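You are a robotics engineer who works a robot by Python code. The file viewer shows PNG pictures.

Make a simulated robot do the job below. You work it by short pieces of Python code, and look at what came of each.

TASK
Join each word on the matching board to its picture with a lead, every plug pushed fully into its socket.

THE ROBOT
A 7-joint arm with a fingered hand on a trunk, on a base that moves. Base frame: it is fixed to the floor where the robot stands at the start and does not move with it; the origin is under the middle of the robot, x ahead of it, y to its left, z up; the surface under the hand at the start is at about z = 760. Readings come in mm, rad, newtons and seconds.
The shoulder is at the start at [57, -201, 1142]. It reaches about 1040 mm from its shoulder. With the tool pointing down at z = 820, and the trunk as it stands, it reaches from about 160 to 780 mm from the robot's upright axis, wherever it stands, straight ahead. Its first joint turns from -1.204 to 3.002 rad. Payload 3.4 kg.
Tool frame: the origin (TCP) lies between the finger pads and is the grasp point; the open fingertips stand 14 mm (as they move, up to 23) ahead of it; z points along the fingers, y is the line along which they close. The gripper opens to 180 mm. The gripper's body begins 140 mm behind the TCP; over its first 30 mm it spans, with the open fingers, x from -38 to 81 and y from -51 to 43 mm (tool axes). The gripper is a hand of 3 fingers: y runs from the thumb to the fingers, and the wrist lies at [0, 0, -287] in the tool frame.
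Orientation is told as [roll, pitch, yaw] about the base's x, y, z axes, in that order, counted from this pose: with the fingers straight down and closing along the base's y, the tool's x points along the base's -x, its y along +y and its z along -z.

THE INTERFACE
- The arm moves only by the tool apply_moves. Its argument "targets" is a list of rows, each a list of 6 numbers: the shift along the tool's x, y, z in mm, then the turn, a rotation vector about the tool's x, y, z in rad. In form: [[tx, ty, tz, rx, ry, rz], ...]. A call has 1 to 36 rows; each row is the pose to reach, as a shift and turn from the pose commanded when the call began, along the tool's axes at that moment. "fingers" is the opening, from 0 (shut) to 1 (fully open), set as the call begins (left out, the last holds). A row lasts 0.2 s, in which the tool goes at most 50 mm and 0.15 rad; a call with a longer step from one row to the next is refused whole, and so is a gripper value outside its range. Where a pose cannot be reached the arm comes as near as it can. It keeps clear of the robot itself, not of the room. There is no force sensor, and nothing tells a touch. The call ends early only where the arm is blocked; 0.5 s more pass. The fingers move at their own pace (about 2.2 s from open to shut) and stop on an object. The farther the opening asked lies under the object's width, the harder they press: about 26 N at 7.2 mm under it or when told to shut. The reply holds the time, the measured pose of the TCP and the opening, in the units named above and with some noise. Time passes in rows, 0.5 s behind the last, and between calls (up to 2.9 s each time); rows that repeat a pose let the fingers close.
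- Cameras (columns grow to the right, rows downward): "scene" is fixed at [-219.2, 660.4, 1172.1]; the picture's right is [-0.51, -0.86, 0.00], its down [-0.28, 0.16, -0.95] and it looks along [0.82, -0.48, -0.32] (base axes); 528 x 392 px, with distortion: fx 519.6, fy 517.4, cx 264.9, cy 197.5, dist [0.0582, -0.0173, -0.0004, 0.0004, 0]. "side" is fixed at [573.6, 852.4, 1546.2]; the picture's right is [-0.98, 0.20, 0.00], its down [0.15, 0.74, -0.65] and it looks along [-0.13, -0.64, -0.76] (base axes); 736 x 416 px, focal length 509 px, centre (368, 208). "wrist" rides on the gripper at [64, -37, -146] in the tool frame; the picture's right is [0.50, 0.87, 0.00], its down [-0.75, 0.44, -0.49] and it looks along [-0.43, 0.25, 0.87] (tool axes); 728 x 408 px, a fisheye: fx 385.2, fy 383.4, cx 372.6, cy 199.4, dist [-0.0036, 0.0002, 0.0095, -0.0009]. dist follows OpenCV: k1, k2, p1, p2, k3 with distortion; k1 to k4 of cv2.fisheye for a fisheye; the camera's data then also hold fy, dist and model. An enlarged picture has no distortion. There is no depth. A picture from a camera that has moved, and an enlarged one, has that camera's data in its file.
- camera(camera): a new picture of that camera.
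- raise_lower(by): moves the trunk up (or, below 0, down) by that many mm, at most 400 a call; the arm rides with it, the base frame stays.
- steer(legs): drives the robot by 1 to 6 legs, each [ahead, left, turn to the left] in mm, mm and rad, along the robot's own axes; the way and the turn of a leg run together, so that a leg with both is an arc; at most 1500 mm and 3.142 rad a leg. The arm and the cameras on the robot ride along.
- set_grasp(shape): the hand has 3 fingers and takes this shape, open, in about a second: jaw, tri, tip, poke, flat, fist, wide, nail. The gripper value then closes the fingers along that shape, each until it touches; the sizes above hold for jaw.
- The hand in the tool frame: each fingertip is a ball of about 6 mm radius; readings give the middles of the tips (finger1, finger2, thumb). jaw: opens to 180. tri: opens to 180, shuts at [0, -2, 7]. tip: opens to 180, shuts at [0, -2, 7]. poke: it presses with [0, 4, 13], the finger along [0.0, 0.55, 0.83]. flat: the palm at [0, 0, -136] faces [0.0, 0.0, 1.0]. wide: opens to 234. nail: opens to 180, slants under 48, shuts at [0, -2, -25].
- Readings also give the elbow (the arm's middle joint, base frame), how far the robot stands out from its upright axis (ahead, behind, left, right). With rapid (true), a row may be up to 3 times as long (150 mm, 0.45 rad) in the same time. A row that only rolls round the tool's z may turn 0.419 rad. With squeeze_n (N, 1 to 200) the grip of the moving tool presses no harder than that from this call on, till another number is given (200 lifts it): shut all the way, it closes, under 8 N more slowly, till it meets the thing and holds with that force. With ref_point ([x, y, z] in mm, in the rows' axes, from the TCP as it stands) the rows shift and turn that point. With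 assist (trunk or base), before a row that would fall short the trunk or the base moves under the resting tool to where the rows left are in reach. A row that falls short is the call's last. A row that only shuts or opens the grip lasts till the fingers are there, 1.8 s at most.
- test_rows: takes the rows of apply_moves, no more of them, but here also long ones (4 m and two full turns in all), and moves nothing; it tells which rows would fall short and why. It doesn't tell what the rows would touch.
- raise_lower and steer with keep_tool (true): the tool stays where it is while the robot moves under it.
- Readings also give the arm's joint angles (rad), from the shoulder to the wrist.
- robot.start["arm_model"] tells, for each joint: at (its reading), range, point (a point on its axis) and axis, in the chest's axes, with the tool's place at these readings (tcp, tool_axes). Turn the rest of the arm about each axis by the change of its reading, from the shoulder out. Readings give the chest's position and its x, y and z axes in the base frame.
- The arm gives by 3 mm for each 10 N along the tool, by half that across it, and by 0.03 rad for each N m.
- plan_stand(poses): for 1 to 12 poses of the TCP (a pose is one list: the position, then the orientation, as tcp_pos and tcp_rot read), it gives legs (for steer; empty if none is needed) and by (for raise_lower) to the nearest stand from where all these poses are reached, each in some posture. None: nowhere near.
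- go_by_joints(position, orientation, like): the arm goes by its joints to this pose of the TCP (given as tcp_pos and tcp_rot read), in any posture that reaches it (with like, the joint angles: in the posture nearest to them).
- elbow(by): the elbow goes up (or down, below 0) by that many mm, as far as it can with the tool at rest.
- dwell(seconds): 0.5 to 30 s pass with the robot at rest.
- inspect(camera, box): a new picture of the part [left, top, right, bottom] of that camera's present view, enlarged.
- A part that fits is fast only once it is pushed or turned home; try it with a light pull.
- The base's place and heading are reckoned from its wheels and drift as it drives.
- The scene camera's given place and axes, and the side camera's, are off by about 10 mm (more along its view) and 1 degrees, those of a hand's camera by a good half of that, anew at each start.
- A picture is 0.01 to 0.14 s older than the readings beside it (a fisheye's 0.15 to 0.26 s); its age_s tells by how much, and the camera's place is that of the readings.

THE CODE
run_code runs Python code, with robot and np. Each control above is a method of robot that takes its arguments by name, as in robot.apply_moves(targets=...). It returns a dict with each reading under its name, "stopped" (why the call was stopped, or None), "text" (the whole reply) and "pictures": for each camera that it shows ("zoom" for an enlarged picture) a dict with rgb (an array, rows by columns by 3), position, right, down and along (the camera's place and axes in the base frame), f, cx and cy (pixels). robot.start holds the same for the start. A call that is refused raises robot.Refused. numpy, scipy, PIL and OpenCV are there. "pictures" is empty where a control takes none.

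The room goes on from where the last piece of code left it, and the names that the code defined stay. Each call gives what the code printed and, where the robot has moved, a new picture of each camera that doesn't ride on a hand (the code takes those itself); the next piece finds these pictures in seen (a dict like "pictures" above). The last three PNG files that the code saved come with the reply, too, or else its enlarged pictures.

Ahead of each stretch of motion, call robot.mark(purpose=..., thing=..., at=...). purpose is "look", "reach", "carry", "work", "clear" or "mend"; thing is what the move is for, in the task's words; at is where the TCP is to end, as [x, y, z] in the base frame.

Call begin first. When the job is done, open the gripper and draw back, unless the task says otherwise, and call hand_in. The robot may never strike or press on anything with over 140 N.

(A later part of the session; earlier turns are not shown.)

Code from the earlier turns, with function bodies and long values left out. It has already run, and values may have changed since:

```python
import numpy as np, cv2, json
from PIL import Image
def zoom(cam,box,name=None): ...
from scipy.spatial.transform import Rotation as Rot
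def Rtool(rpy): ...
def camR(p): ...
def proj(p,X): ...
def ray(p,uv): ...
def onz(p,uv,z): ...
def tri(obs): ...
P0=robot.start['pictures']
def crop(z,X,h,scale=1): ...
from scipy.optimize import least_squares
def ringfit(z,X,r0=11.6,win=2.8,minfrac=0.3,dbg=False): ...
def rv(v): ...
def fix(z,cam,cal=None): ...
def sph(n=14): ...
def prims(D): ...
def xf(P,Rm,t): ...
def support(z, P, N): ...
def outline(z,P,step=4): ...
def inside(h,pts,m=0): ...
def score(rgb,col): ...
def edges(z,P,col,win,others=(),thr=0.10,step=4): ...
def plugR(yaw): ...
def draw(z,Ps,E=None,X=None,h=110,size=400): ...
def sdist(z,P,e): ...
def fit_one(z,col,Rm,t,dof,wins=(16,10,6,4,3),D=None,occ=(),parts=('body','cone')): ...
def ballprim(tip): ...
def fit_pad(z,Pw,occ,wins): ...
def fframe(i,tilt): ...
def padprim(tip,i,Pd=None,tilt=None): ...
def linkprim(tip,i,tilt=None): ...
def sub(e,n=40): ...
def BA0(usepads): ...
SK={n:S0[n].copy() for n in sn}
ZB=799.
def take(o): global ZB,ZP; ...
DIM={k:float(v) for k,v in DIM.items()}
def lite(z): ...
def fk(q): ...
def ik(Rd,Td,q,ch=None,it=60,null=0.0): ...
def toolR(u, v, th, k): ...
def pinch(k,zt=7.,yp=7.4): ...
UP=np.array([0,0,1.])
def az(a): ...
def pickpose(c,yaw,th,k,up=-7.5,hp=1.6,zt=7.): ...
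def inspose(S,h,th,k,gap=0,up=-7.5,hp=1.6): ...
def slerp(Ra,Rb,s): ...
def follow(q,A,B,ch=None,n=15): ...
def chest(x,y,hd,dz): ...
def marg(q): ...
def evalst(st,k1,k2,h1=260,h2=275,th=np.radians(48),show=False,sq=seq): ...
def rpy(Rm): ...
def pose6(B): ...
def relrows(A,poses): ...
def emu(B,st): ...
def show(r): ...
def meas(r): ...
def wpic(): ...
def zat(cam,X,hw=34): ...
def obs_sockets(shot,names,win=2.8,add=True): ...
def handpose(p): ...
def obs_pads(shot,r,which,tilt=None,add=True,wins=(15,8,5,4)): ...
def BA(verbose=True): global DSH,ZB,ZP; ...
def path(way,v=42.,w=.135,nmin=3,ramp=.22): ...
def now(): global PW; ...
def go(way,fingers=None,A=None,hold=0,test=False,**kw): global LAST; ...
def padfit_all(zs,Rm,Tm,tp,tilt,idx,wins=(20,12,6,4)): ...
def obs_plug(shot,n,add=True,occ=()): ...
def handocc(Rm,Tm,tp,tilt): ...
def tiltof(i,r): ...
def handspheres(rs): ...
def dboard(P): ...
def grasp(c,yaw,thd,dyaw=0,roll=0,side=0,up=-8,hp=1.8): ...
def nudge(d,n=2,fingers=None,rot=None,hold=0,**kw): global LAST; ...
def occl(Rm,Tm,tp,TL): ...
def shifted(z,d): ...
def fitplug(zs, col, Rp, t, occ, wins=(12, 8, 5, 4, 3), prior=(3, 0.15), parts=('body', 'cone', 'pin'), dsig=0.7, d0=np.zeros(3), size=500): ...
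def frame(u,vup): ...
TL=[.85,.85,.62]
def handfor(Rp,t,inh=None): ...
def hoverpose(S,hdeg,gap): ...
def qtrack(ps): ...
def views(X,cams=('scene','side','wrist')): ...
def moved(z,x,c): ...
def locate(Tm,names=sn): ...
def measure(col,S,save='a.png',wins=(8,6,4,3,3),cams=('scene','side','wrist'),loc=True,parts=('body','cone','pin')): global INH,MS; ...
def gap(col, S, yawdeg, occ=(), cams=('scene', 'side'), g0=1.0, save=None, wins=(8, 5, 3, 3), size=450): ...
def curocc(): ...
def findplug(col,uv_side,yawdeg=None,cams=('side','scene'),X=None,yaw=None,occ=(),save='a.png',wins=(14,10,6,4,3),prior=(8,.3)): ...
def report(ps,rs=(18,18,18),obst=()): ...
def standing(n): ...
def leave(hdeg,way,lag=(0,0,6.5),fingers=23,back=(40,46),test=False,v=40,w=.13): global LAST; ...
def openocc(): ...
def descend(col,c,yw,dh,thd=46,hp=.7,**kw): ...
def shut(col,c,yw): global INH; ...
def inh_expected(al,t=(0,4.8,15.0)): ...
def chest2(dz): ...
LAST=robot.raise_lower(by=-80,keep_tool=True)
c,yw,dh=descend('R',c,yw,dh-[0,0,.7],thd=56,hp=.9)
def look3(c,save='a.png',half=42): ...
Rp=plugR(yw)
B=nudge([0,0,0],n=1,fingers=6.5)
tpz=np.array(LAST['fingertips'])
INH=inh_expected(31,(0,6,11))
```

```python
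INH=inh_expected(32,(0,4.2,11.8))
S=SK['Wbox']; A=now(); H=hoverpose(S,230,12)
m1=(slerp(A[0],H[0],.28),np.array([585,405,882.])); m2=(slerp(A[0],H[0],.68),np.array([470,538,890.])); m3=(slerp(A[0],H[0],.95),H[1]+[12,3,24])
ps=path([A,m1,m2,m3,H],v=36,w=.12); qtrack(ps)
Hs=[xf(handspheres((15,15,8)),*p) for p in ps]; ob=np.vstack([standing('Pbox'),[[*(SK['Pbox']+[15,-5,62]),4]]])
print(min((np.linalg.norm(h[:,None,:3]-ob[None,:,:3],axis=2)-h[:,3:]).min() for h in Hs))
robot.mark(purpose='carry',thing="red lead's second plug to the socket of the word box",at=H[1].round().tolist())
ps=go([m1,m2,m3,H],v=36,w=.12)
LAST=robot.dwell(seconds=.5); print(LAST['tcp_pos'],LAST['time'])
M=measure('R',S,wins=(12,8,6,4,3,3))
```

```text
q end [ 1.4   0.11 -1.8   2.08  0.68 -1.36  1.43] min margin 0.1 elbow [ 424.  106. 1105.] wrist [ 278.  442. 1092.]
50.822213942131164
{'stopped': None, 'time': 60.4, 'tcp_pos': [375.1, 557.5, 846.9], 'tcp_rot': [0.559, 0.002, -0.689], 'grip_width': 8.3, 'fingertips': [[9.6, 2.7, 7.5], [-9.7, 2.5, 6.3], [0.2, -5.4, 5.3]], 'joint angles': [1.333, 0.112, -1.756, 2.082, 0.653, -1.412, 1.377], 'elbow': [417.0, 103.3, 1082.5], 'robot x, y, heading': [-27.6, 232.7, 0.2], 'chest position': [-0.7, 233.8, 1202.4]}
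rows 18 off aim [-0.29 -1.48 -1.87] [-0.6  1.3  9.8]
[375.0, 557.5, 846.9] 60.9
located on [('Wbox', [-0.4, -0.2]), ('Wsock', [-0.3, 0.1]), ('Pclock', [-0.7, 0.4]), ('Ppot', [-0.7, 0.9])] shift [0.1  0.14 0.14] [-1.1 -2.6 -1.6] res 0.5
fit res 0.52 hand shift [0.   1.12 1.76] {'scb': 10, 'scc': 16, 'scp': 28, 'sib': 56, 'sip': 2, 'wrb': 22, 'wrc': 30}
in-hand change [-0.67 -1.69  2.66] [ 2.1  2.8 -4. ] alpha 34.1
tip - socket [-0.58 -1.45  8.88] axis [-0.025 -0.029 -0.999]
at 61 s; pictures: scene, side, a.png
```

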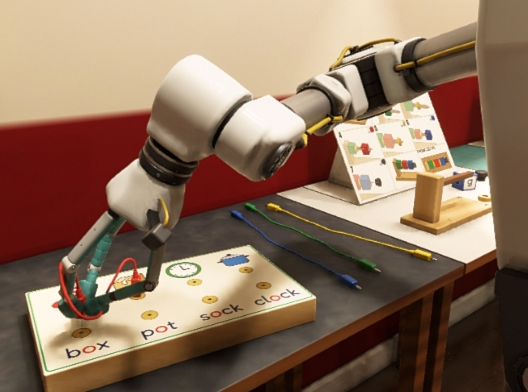

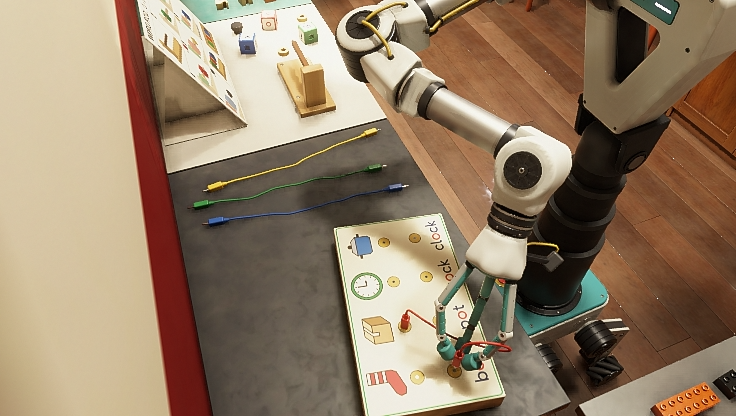

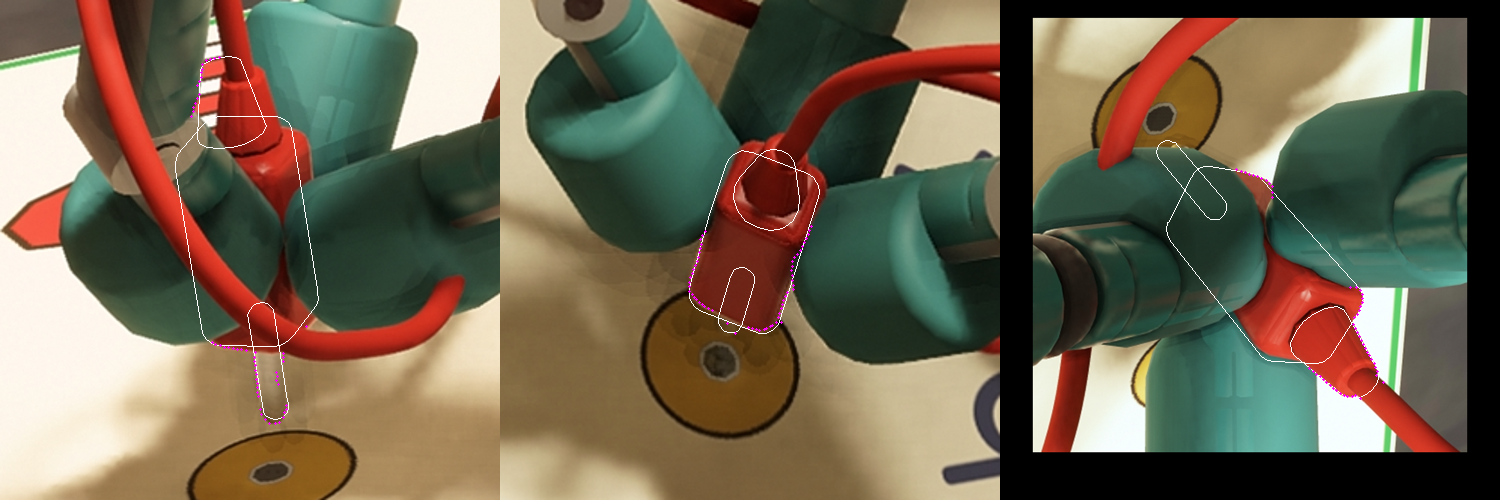

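```python
zoom('scene',[30,225,190,345],'b.png'); zoom('side',[380,290,540,390],'c.png')
def fitplug(zs,col,Rp,t,occ,wins=(12,8,5,4,3),prior=(3,.15),parts=('body','cone','pin'),dsig=.7,d0=np.zeros(3),size=500,skip=()):
    pr=prims(DIM); x=np.r_[np.zeros(6),d0]
    Z=lambda cam,z,y: shifted(z,y[6:]) if cam=='wrist' else z
    for it,win in enumerate(wins):
        Rn,tn=rv(x[3:6])@Rp,t+x[:3]; Pw={k:xf(v,Rn,tn) for k,v in pr.items()}; E=[]
        for cam,z in zs:
            sc=z['f']/((tn-z['position'])@z['along'])/4.2
            oc=[o+np.r_[x[6:],0] for o in occ]
            for k in parts:
                if cam[:2]+k[0] in skip: continue
                e,n=edges(Z(cam,z,x),Pw[k],col if k!='pin' else 'M',(win if k!='pin' else min(win,4))*sc,[Pw[j] for j in Pw if j!=k]+oc,step=2.5*sc)
                if len(e): E.append((cam,z,k,e,sc))
        def f(y): return np.r_[np.concatenate([sdist(Z(cam,z,y),xf(pr[k],rv(y[3:6])@Rp,t+y[:3]),e)/sc/1.5 for cam,z,k,e,sc in E]),3*y[:3]/prior[0]/3,y[3:6]/prior[1],np.repeat((y[6:]-d0)/dsig/3,9)]
        s=least_squares(f,x,loss='soft_l1',f_scale=.7,x_scale=[1,1,1,.03,.03,.03,1,1,1],max_nfev=15); x=s.x
    Rn,tn=rv(x[3:6])@Rp,t+x[:3]
    tiles=[draw(Z(cam,z,x),[xf(v,Rn,tn) for v in pr.values()],{j:(e,e) for j,(c,_,k,e,_) in enumerate(E) if c==cam},tn+3*Rn[:,0],int(34*z['f']/((tn-z['position'])@z['along'])),size) for cam,z in zs]
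    print('fit res',np.median(np.abs(s.fun)).round(2),'hand shift',x[6:].round(2),{c[:2]+k[0]:len(e) for c,_,k,e,_ in E})
    return Rn,tn,x[6:],tiles
def measure(col,S,save='a.png',wins=(8,6,4,3,3),cams=('scene','side','wrist'),loc=True,parts=('body','cone','pin'),skip=(),extra=()):
    global INH,MS
    Rm,Tm=now(); x=locate(Tm) if loc else np.zeros(6)
    Rh,Th=rv(x[3:])@Rm,Tm+x[:3]; Rp,t=Rh@INH[0],Rh@INH[1]+Th
    zs=[(c,moved(z,x,Tm) if c=='wrist' else z) for c,z in views(t+8*Rp[:,0],cams)]
    tp=np.array(LAST['fingertips'])+np.array([[2.,1.5,0],[-2.,1.5,0],[0,-2,1]])
    Rn,tn,dh,tiles=fitplug(zs,col,Rp,t,occl(Rh,Th,tp,TL)+list(extra),wins=wins,dsig=.2 if loc else .8,parts=parts,skip=skip)
    new=(Rh.T@Rn,Rh.T@(tn-Th-dh))
    print('in-hand change',(new[1]-INH[1]).round(2),np.degrees(Rot.from_matrix(new[0]@INH[0].T).as_rotvec()).round(1),'alpha',np.degrees(np.arccos(new[0][2,0])).round(1))
    INH=new; tip=tn+29*Rn[:,0]; MS=dict(Rp=Rn,t=tn,tip=tip,Rh=Rh,Th=Th+dh,zs=zs)
    if S is not None: print('tip - socket',(tip-S).round(2),'axis',Rn[:,0].round(3))
    Image.fromarray(np.hstack(tiles)).save(save); return MS
INH=inh_expected(33,(0,4.2,11.8))
M=measure('R',S,wins=(8,6,4,3,3),skip=('scc','scb'))
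print(INH)
```

```text
located on [('Wbox', [-0.4, -0.2]), ('Wsock', [-0.3, 0.1]), ('Pclock', [-0.7, 0.4]), ('Ppot', [-0.7, 0.9])] shift [0.1  0.14 0.14] [-1.1 -2.6 -1.6] res 0.5
fit res 0.33 hand shift [0.01 0.11 0.08] {'scp': 28, 'sib': 49, 'sip': 5, 'wrb': 21, 'wrc': 27}
in-hand change [ 0.08 -1.73  1.28] [-3.3  0.6 -2.6] alpha 29.7
tip - socket [ 0.18 -1.14  8.36] axis [ 0.038  0.021 -0.999]
(array([[-0.014, -0.999, -0.044],
       [-0.495,  0.045, -0.868],
       [ 0.869,  0.009, -0.495]]), array([ 0.079,  2.473, 13.075]))
at 61 s; pictures: b.png, c.png, a.png
```

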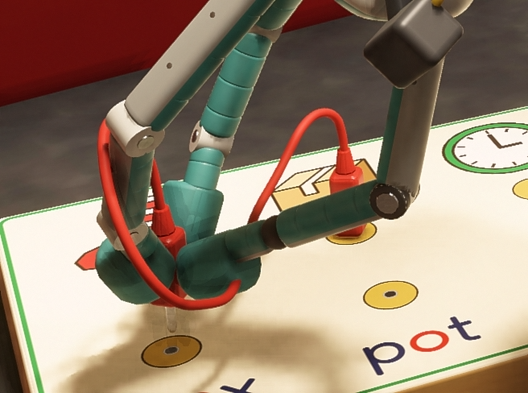

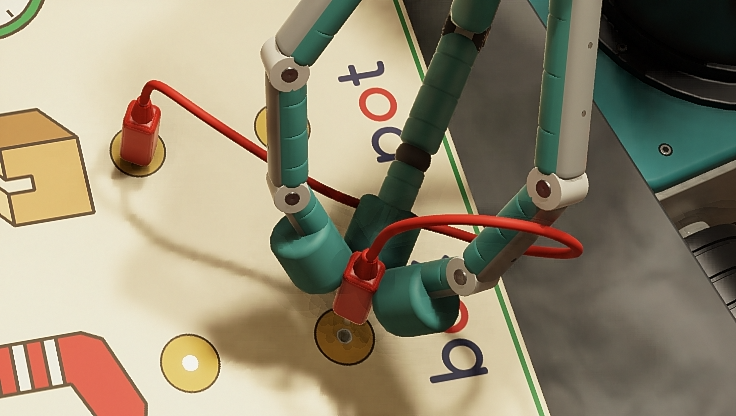

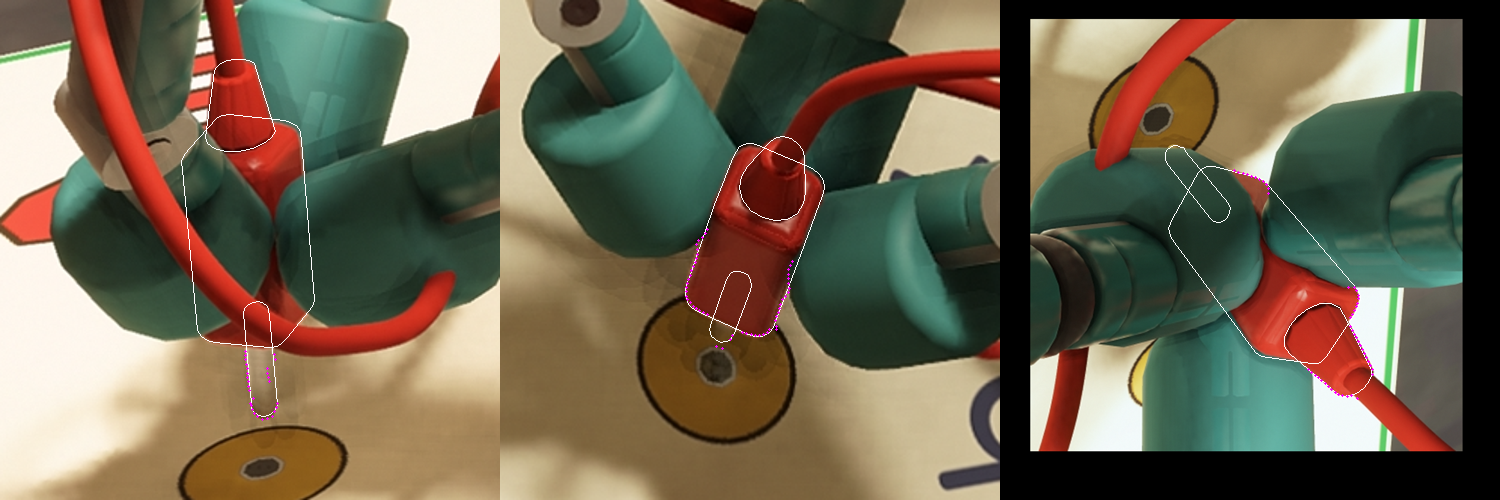

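```python
M=measure('R',S,wins=(3,2.5,2,2),skip=('scb',))
ims=[]
for cam,z in M['zs'][:2]:
    ims.append(draw(z,[xf(v,M['Rp'],M['t']) for v in prims(DIM).values()],None,M['t'],int(32*z['f']/((M['t']-z['position'])@z['along'])),900))
Image.fromarray(np.hstack(ims)).save('a.png')
```

```text
located on [('Wbox', [-0.4, -0.2]), ('Wsock', [-0.3, 0.1]), ('Pclock', [-0.7, 0.4]), ('Ppot', [-0.7, 0.9])] shift [0.1  0.14 0.14] [-1.1 -2.6 -1.6] res 0.5
fit res 0.29 hand shift [-0.01  0.13  0.08] {'scc': 5, 'scp': 27, 'sib': 49, 'sip': 4, 'wrb': 22, 'wrc': 27}
in-hand change [-0.02  0.01  0.03] [ 0.2 -0.   0. ] alpha 29.9
tip - socket [ 0.14 -1.19  8.34] axis [ 0.036  0.018 -0.999]
at 61 s; pictures: a.png
```

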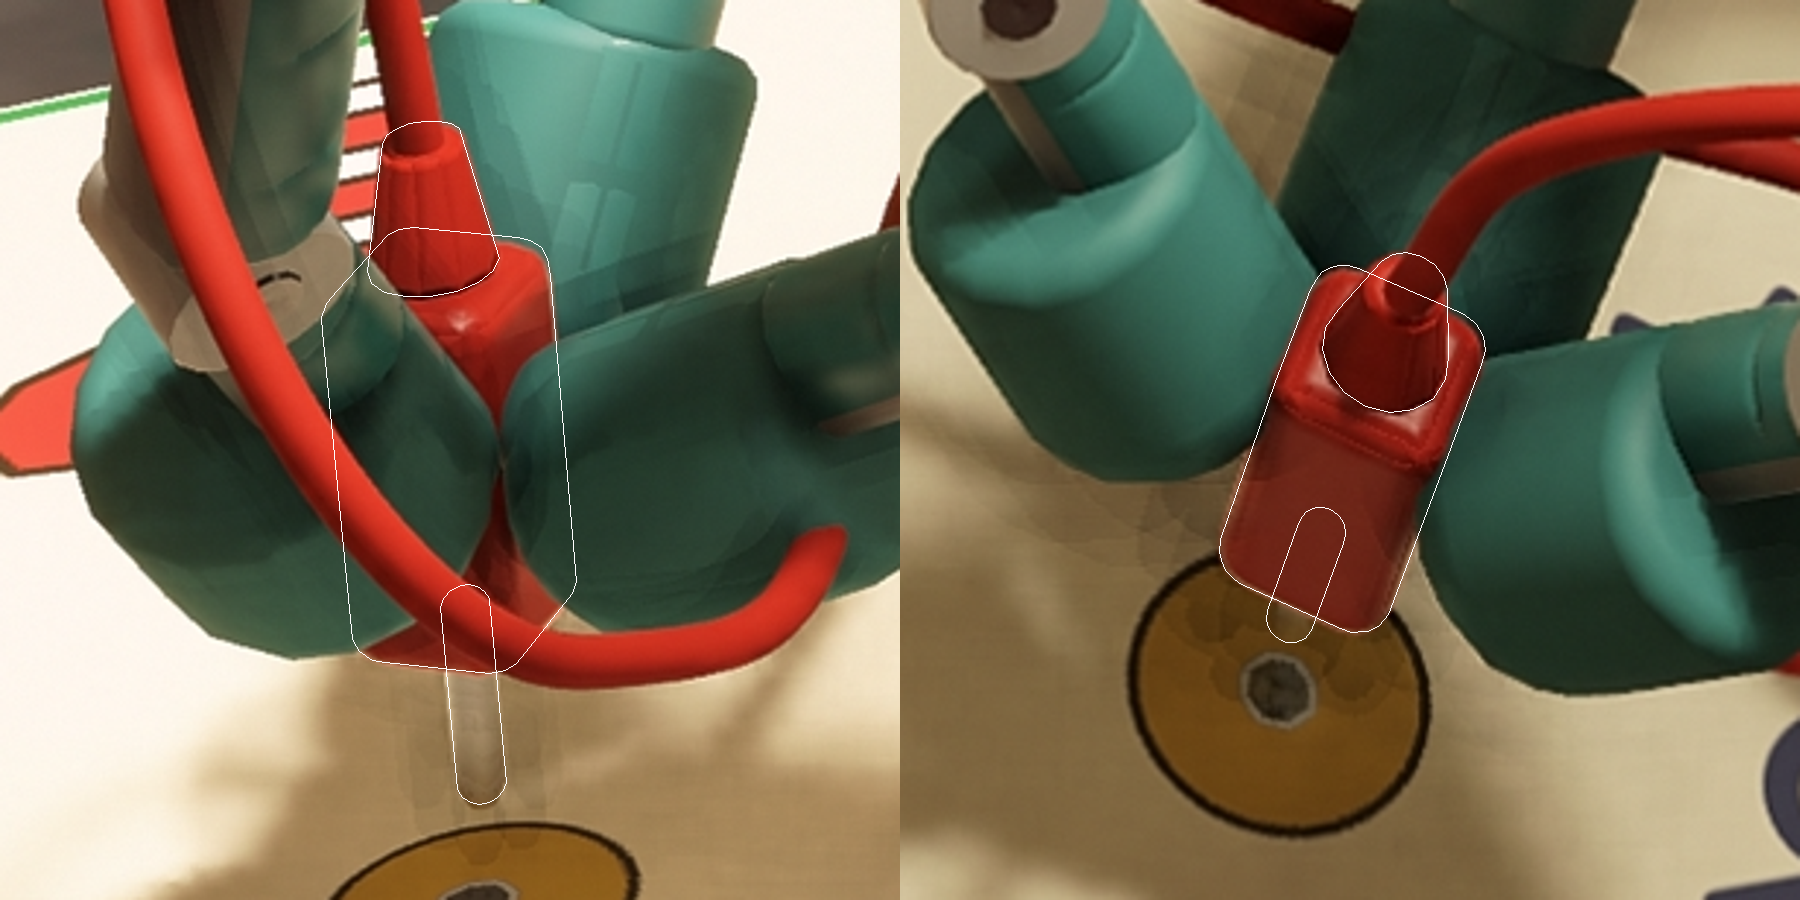

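```python
def aim(M,S,g,n=3,rot=True,frac=1.):
    u=M['Rp'][:,0]; r=np.cross(u,-UP)*frac if rot else np.zeros(3)
    Tn=S+[0,0,g]+rv(r)@(M['Th']-M['tip'])
    return nudge(Tn-M['Th'],n=n,rot=r)
robot.mark(purpose='work',thing="red plug into the socket of the word box",at=(M['Th']+S-M['tip']-[0,0,14]).round().tolist())
B=aim(M,S,1.8)
M=measure('R',S,wins=(5,4,3,3),skip=('scb',))
```

```text
None 62.1 moved [ 1.51  1.42 -6.11] [-12.5  33.3  -3.8] asked [ 1.25  1.88 -6.19] grip 4.8 [[11.3, 3.0, 7.8], [-10.9, 2.4, 8.6], [-0.3, -5.7, 6.4]]
located on [('Wsock', [-0.3, 0.0]), ('Pclock', [-1.0, 0.5])] shift [-0.32  0.69  0.75] [-0.9 -4.1 -2. ] res 0.7
fit res 0.39 hand shift [-0.07 -0.1  -0.12] {'scc': 8, 'scp': 32, 'sib': 53, 'sip': 11, 'wrb': 24, 'wrc': 27}
in-hand change [-0.12  0.35  0.98] [-2.7 -0.5  0.5] alpha 27.2
tip - socket [1.5  1.54 1.73] axis [ 0.037  0.039 -0.999]
at 62 s; pictures: scene, side, a.png
```

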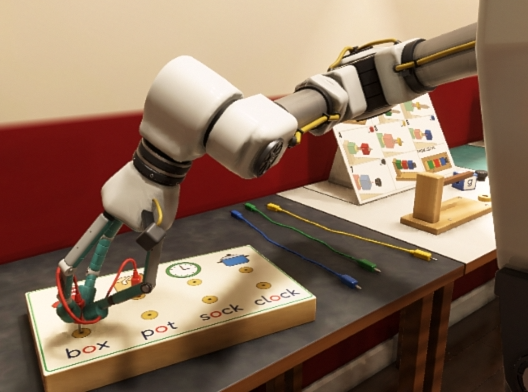

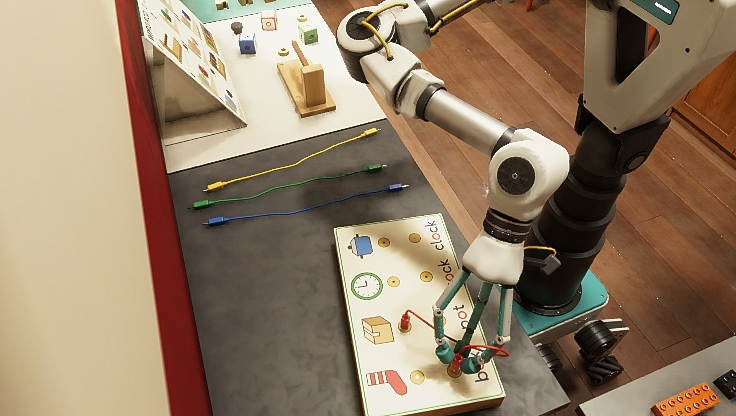

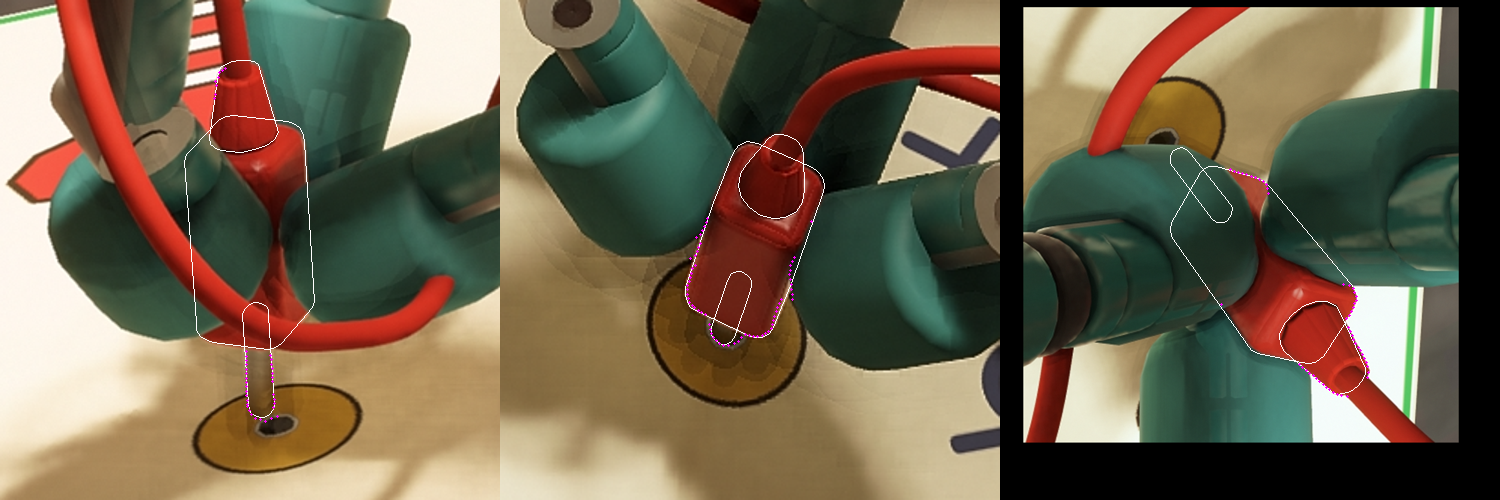

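```python
LAST=robot.dwell(seconds=1.0); print(LAST['time'],LAST['grip_width'],LAST['fingertips'])
M=measure('R',S,wins=(5,4,3,3),skip=('scb',))
```

```text
63.1 6.2 [[10.6, 3.8, 8.0], [-11.9, 3.7, 8.6], [0.5, -6.6, 6.5]]
located on [('Wsock', [-0.2, -0.0]), ('Pclock', [-0.7, 0.3]), ('Ppot', [-0.6, 0.9])] shift [-0.13  0.64  0.52] [-1.2 -2.  -2.4] res 0.3
fit res 0.27 hand shift [-0.08  0.06 -0.  ] {'scc': 1, 'scp': 31, 'sib': 55, 'sip': 8, 'wrb': 35, 'wrc': 25}
in-hand change [ 0.02 -0.33  0.17] [ 1.4 -3.   4.5] alpha 28.8
tip - socket [1.12 0.97 1.12] axis [ 0.024  0.012 -1.   ]
at 63 s; pictures: scene, side, a.png
```

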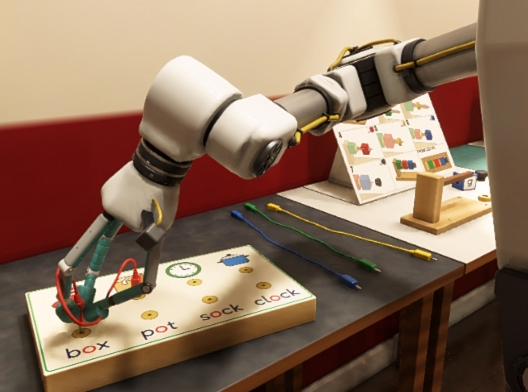

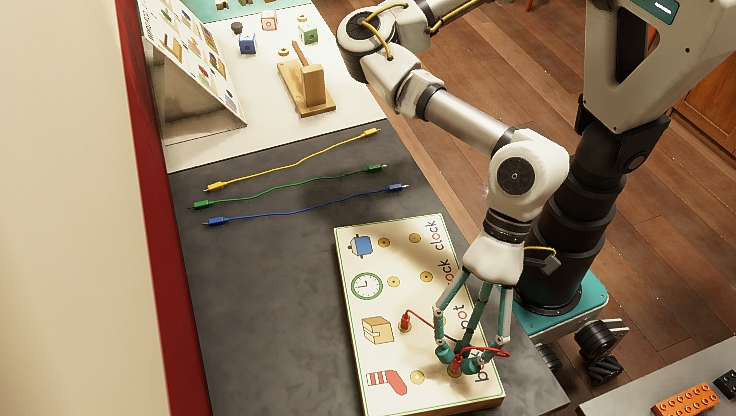

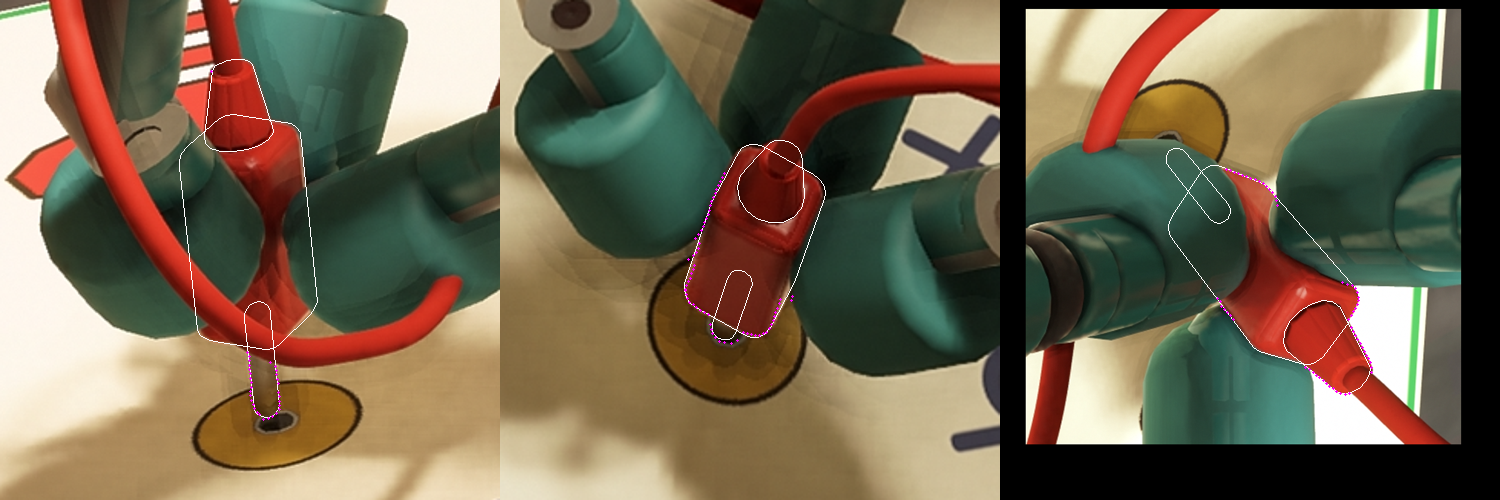

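```python
B=aim(M,S,0.3,n=1,rot=False)
M=measure('R',S,wins=(5,4,3,3),skip=('scb',))
```

```text
None 63.7 moved [-1.54  0.07  0.48] [-0.4  0.1 -1.6] asked [-1.12 -0.97 -0.82] grip 4.8 [[13.1, 4.3, 8.2], [-11.9, 3.7, 8.6], [-0.8, -8.8, 7.3]]
located on [('Wbox', [-1.3, -0.5]), ('Wsock', [-1.2, -0.1]), ('Pclock', [-1.5, 0.0]), ('Ppot', [-1.7, 0.5])] shift [0.99 0.39 0.2 ] [-0.8 -1.6 -0.9] res 0.5
fit res 0.29 hand shift [-0.07  0.05  0.06] {'scc': 9, 'scp': 29, 'sib': 71, 'sip': 7, 'wrb': 38, 'wrc': 28}
in-hand change [ 0.41 -0.07 -0.31] [ 1.8  2.2 -3.6] alpha 30.4
tip - socket [-0.34  0.26  1.57] axis [ 0.004 -0.009 -1.   ]
at 64 s; pictures: scene, side, a.png
```

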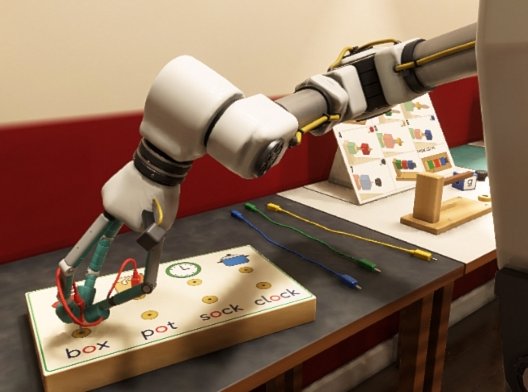

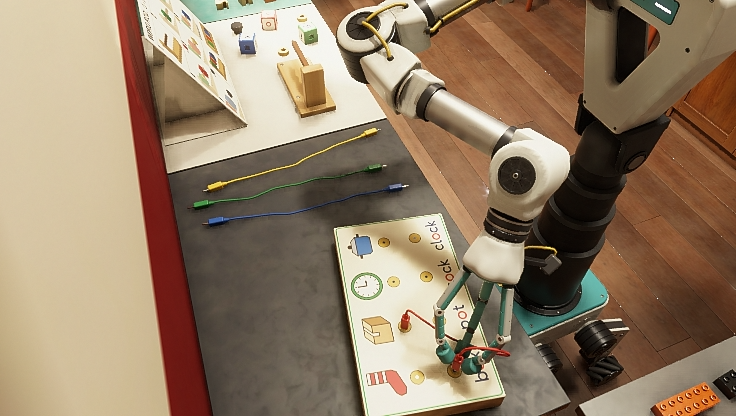

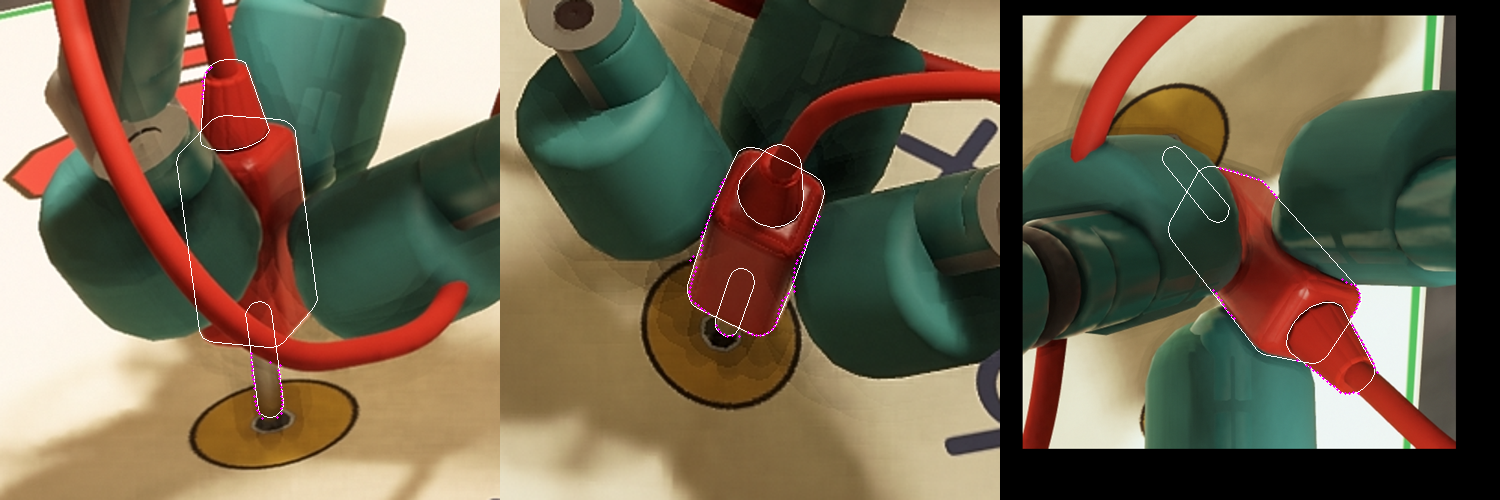

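```python
B=nudge([.3,-.2,-9.5],n=4)
M=measure('R',S,wins=(8,5,4,3,3),skip=('scb',),parts=('body','cone'))
```

```text
None 65.1 moved [ -0.53  -0.13 -10.92] [ 1.5 -1.   0.9] asked [ 0.3 -0.2 -9.5] grip 6.1 [[9.9, 5.2, 7.6], [-9.6, 5.2, 8.6], [0.9, -9.0, 7.3]]
located on [('Wsock', [-1.5, 1.5]), ('Pclock', [-2.2, 1.7]), ('Ppot', [-2.3, 2.9])] shift [ 0.55 -0.31  0.89] [-2.4 -1.6 -2. ] res 0.3
fit res 0.2 hand shift [-0.09 -0.01 -0.02] {'scc': 6, 'sib': 30, 'wrb': 32, 'wrc': 28}
in-hand change [-0.62  3.2  -3.3 ] [ 0.  -0.5  1.6] alpha 30.5
tip - socket [-0.23 -0.12 -4.29] axis [-0.002 -0.005 -1.   ]
at 65 s; pictures: scene, side, a.png
```

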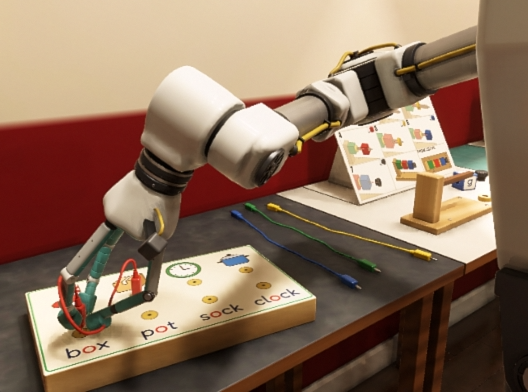

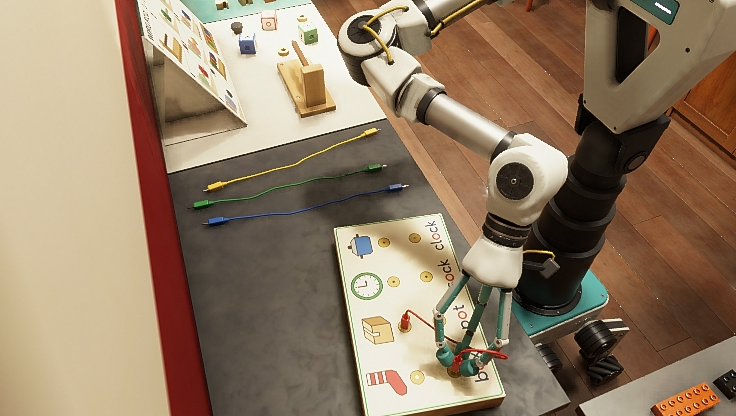

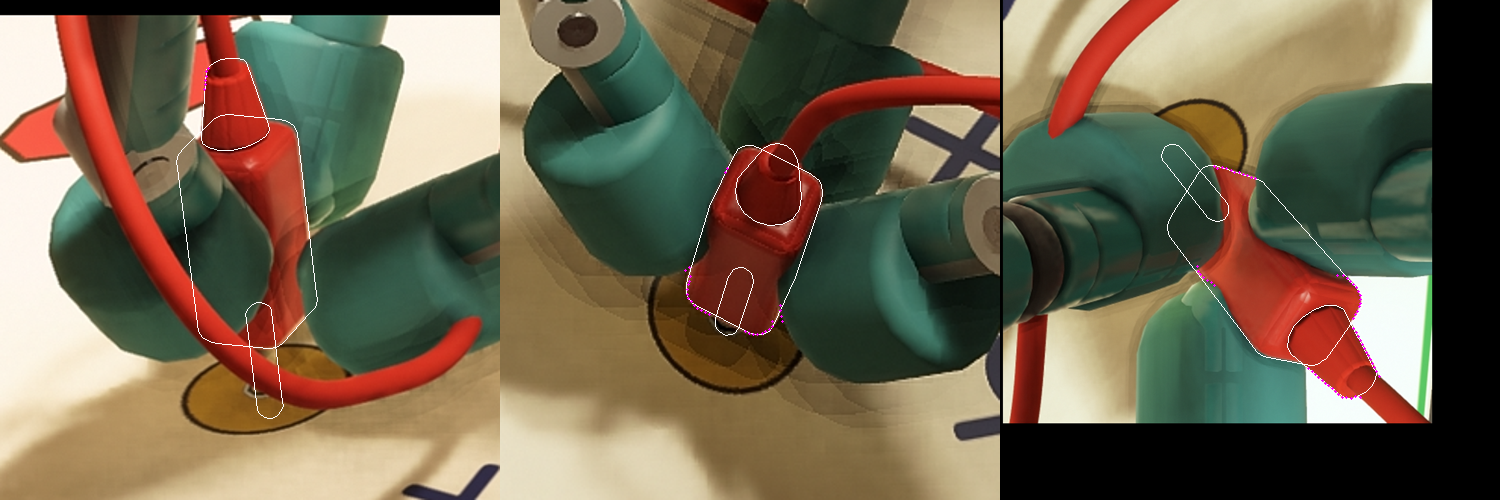

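```python
robot.mark(purpose='work',thing="red plug into the socket of the word box",at=(M['Th']-[0,0,10]).round().tolist())
B=nudge([0,0,0],n=1,fingers=0)
M=measure('R',S,wins=(8,5,4,3,3),skip=('scb',),parts=('body','cone'))
print('tips in plug frame',((np.array(LAST['fingertips'])-INH[1])@INH[0]).round(1))
```

```text
None 66.0 moved [-0.2   0.33  0.15] [ 0.7 -0.2  0.5] asked [0. 0. 0.] grip 0.0 [[0.0, -7.1, 1.8], [-3.2, -1.6, 4.5], [-0.3, 13.6, -1.9]]
located on [('Wpot', [-1.2, 0.5]), ('Wsock', [-1.3, 1.3]), ('Pclock', [-2.0, 1.5]), ('Ppot', [-2.2, 2.7])] shift [ 0.22 -0.2   0.91] [-2.1 -2.  -1. ] res 0.3
Traceback (most recent call last):
  File "code62", line 4, in <module>
    M=measure('R',S,wins=(8,5,4,3,3),skip=('scb',),parts=('body','cone'))
  File "code56", line 27, in measure
    Rn,tn,dh,tiles=fitplug(zs,col,Rp,t,occl(Rh,Th,tp,TL)+list(extra),wins=wins,dsig=.2 if loc else .8,parts=parts,skip=skip)
                   ~~~~~~~^^^^^^^^^^^^^^^^^^^^^^^^^^^^^^^^^^^^^^^^^^^^^^^^^^^^^^^^^^^^^^^^^^^^^^^^^^^^^^^^^^^^^^^^^^^^^^^^^^
  File "code56", line 16, in fitplug
    s=least_squares(f,x,loss='soft_l1',f_scale=.7,x_scale=[1,1,1,.03,.03,.03,1,1,1],max_nfev=15); x=s.x
  File "code56", line 15, in f
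    def f(y): return np.r_[np.concatenate([sdist(Z(cam,z,y),xf(pr[k],rv(y[3:6])@Rp,t+y[:3]),e)/sc/1.5 for cam,z,k,e,sc in E]),3*y[:3]/prior[0]/3,y[3:6]/prior[1],np.repeat((y[6:]-d0)/dsig/3,9)]
                           ~~~~~~~~~~~~~~^^^^^^^^^^^^^^^^^^^^^^^^^^^^^^^^^^^^^^^^^^^^^^^^^^^^^^^^^^^^^^^^^^^^^^^^^^^^^^^^^^^^
ValueError: need at least one array to concatenate
at 68 s; pictures: scene, side, 538_zoom.png, 539_zoom.png, 540_zoom.png
```

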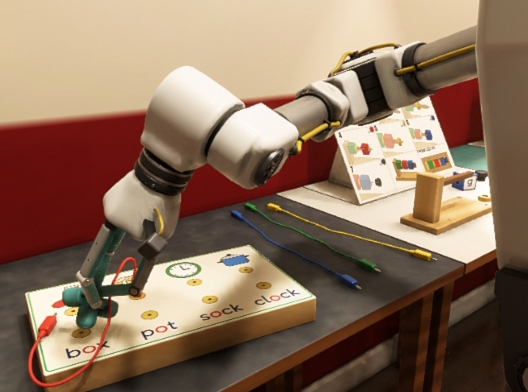

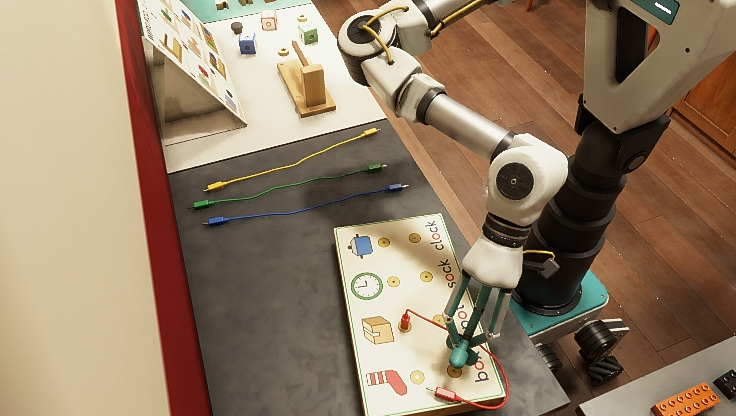

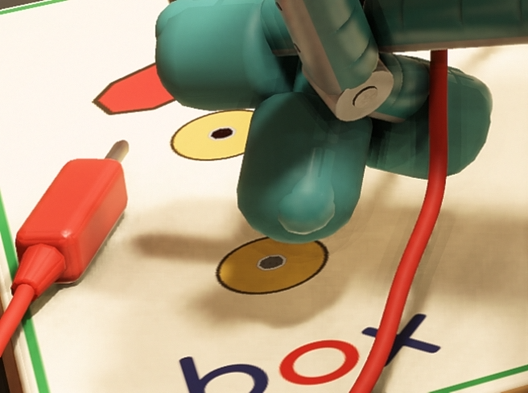

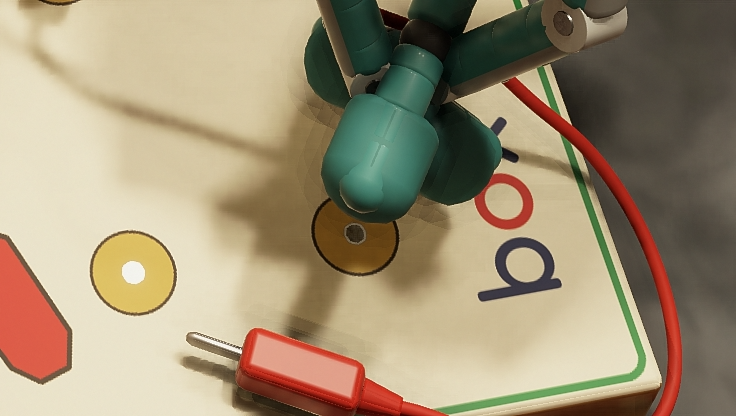

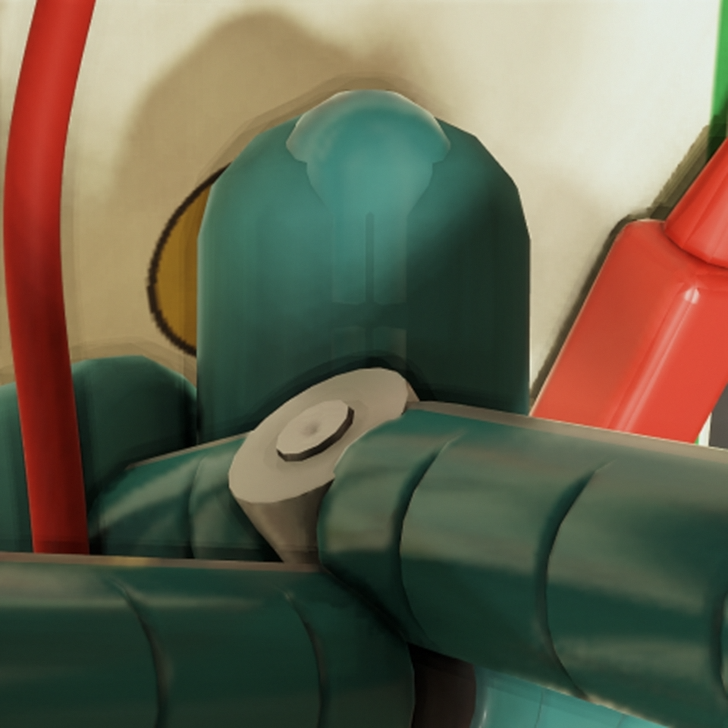

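```python
LAST=robot.dwell(seconds=.5); show(LAST)
zoom('side',[385,290,585,415],'b.png'); zoom('scene',[10,230,210,392],'c.png')
sdf=fix(P0['side'],'side')
e_=onz(sdf,[(427,388),(460,399)],ZB+6.5); print(e_); d=e_[0]-e_[1]
X=onz(sdf,[(445,394)],ZB+6.6)[0]
c,yw,_=findplug('R',None,X=X,yaw=np.arctan2(d[1],d[0]))
print('board corner',onz(sdf,[(506,394),(366,415)],ZB))
```

```text
{'stopped': None, 'time': 70.8, 'tcp_pos': [375.7, 558.2, 831.9], 'tcp_rot': [0.527, 0.016, -0.692], 'grip_width': 0.0, 'fingertips': [[-23.4, -21.3, -9.0], [18.7, -11.1, -4.2], [0.0, 30.1, -7.6]], 'joint angles': [1.312, 0.11, -1.754, 2.047, 0.674, -1.389, 1.361], 'elbow': [413.1, 103.7, 1074.9], 'robot x, y, heading': [-27.5, 232.7, 0.2], 'chest position': [-0.7, 233.9, 1202.4]}
[[431.767 585.84  806.594]
 [389.161 611.117 806.594]]
plug [408.2 600.7 806.7] yaw -30.7 hand shift [0. 0. 0.] res 0.62 {'sib': 102, 'sip': 40, 'sic': 31, 'scb': 89, 'scp': 14, 'scc': 16}
board corner [[318.608 615.638 800.094]
 [527.321 603.774 800.094]]
at 72 s; pictures: scene, side, b.png, c.png, a.png
```

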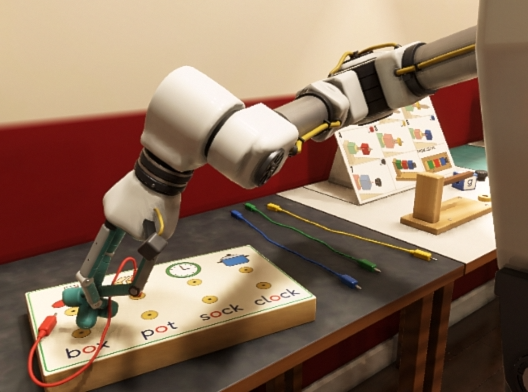

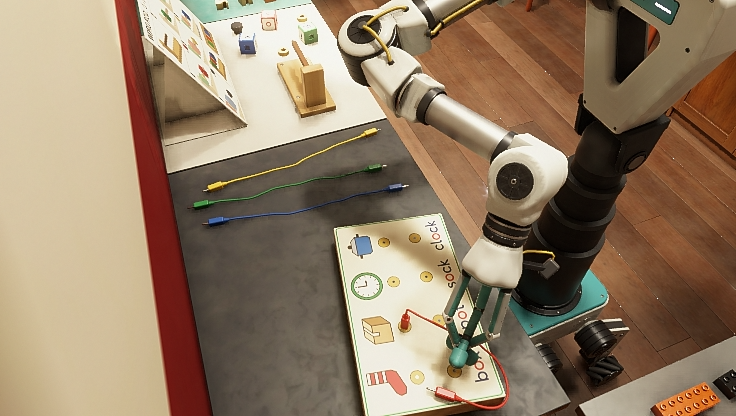

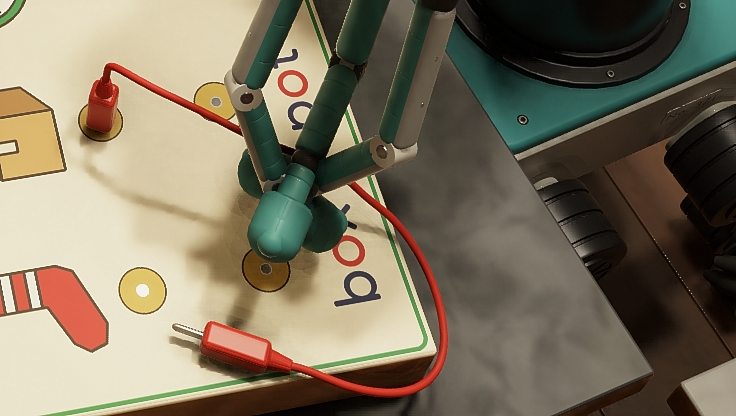

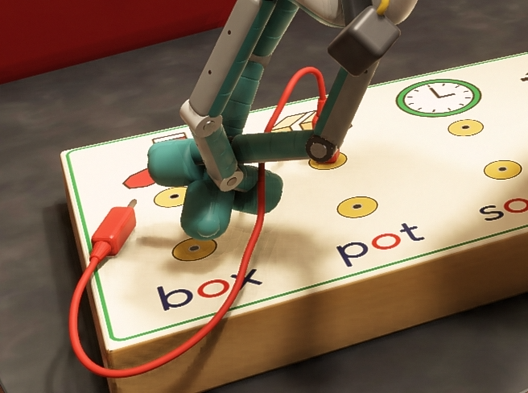

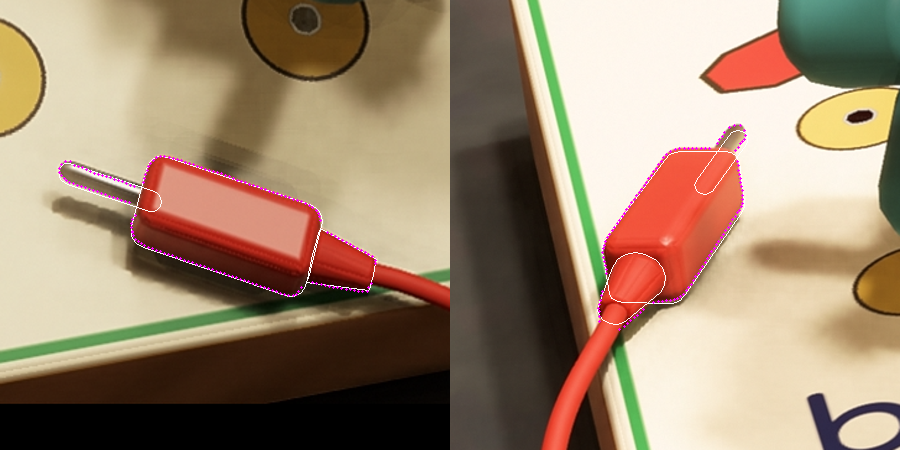

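```python
A=now()
for thd in (46,50,54):
  for dyaw in (0,8):
    G=grasp(c,yw,thd,dyaw=dyaw,hp=.9,up=-7); pre=(G[0],G[1]+[0,0,24]-5*az(yw))
    m1=(slerp(A[0],G[0],.1),A[1]+[-8,-8,48]); m2=(slerp(A[0],G[0],.85),pre[1]+[-14,-4,38])
    print(thd,dyaw,end=' '); ps=go([m1,m2,pre,G],test=True); qtrack(ps)
```

```text
46 0 NOT MOVED 19 would fall short: row 12, 13, 14, 15, 16, 17, 18, 19 (row 12: joint 2 at its end (1 is at the shoulder); short by 5.0 mm and 0.105 rad; no clear posture reaches the last pose from here; it does with the base 0.0 mm ahead and 100.0 to the left; it does with the tool turned by [0.262, 0.454, 0.0] rad about the base axes; with assist the robot looks for a place from which the rows are in reach)
fingertips at the last pose, as now bent (base frame): [[421.0, 619.0, 841.0], [396.0, 585.0, 829.0], [379.0, 617.0, 803.0]]
q end [ 1.23 -0.4  -1.89  1.07  0.83 -2.   -0.69] min margin 0.0 elbow [ 324.  278. 1058.] wrist [345. 634. 974.]
46 8 NOT MOVED 20 would fall short: row 13, 14, 15, 16, 17, 18, 19, 20 (row 13: joint 2 at its end (1 is at the shoulder); short by 3.0 mm and 0.087 rad; no clear posture reaches the last pose from here; it does with the base 0.0 mm ahead and 100.0 to the left; it does with the tool turned by [0.192, 0.122, 0.14] rad about the base axes; with assist the robot looks for a place from which the rows are in reach)
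fingertips at the last pose, as now bent (base frame): [[419.0, 621.0, 841.0], [398.0, 584.0, 829.0], [378.0, 614.0, 803.0]]
q end [ 1.26 -0.4  -1.91  1.19  0.79 -1.96 -0.75] min margin 0.0 elbow [ 327.  278. 1065.] wrist [301. 636. 987.]
50 0 NOT MOVED 19 would fall short: row 11, 12, 13, 14, 15, 16, 17, 18, 19 (row 11: joint 2 at its end (1 is at the shoulder); short by 2.0 mm and 0.052 rad; no clear posture reaches the last pose from here; it does with the base 0.0 mm ahead and 100.0 to the left; it does with the tool turned by [0.401, 0.192, 0.279] rad about the base axes; with assist the robot looks for a place from which the rows are in reach)
fingertips at the last pose, as now bent (base frame): [[419.0, 620.0, 842.0], [395.0, 586.0, 829.0], [380.0, 617.0, 801.0]]
q end [ 1.2  -0.4  -1.93  1.03  0.78 -2.01 -0.69] min margin 0.0 elbow [ 320.  276. 1047.] wrist [345. 629. 950.]
50 8 NOT MOVED 20 would fall short: row 13, 14, 15, 16, 17, 18, 19, 20 (row 13: joint 2 at its end (1 is at the shoulder); short by 6.0 mm and 0.175 rad; no clear posture reaches the last pose from here; it does with the base 0.0 mm ahead and 100.0 to the left; it does with the tool turned by [0.175, 0.122, 0.14] rad about the base axes; with assist the robot looks for a place from which the rows are in reach)
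fingertips at the last pose, as now bent (base frame): [[417.0, 622.0, 842.0], [397.0, 585.0, 829.0], [378.0, 614.0, 801.0]]
q end [ 1.2  -0.4  -1.93  1.15  0.69 -2.   -0.77] min margin 0.0 elbow [ 319.  276. 1046.] wrist [297. 632. 963.]
54 0 NOT MOVED 20 would fall short: row 12, 13, 14, 15, 16, 17, 18, 19, 20 (row 12: joint 2 at its end (1 is at the shoulder); short by 7.0 mm and 0.175 rad; no clear posture reaches the last pose from here; it does with the base 0.0 mm ahead and 200.0 to the left; it does with the tool turned by [0.384, 0.209, 0.297] rad about the base axes; with assist the robot looks for a place from which the rows are in reach)
fingertips at the last pose, as now bent (base frame): [[417.0, 621.0, 842.0], [393.0, 587.0, 830.0], [380.0, 616.0, 799.0]]
q end [ 1.18 -0.4  -1.98  0.99  0.76 -2.01 -0.69] min margin 0.0 elbow [ 316.  275. 1039.] wrist [346. 623. 926.]
54 8 NOT MOVED 20 would fall short: row 12, 13, 14, 15, 16, 17, 18, 19, 20 (row 12: joint 2 at its end (1 is at the shoulder); short by 6.0 mm and 0.122 rad; no clear posture reaches the last pose from here; it does with the base 0.0 mm ahead and 100.0 to the left; it does with the tool turned by [0.349, 0.262, 0.297] rad about the base axes; with assist the robot looks for a place from which the rows are in reach)
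fingertips at the last pose, as now bent (base frame): [[415.0, 623.0, 842.0], [396.0, 585.0, 829.0], [379.0, 613.0, 799.0]]
q end [ 1.16 -0.4  -1.97  1.12  0.64 -2.01 -0.77] min margin 0.0 elbow [ 313.  275. 1035.] wrist [296. 628. 939.]
at 76 s; pictures: scene, side
```

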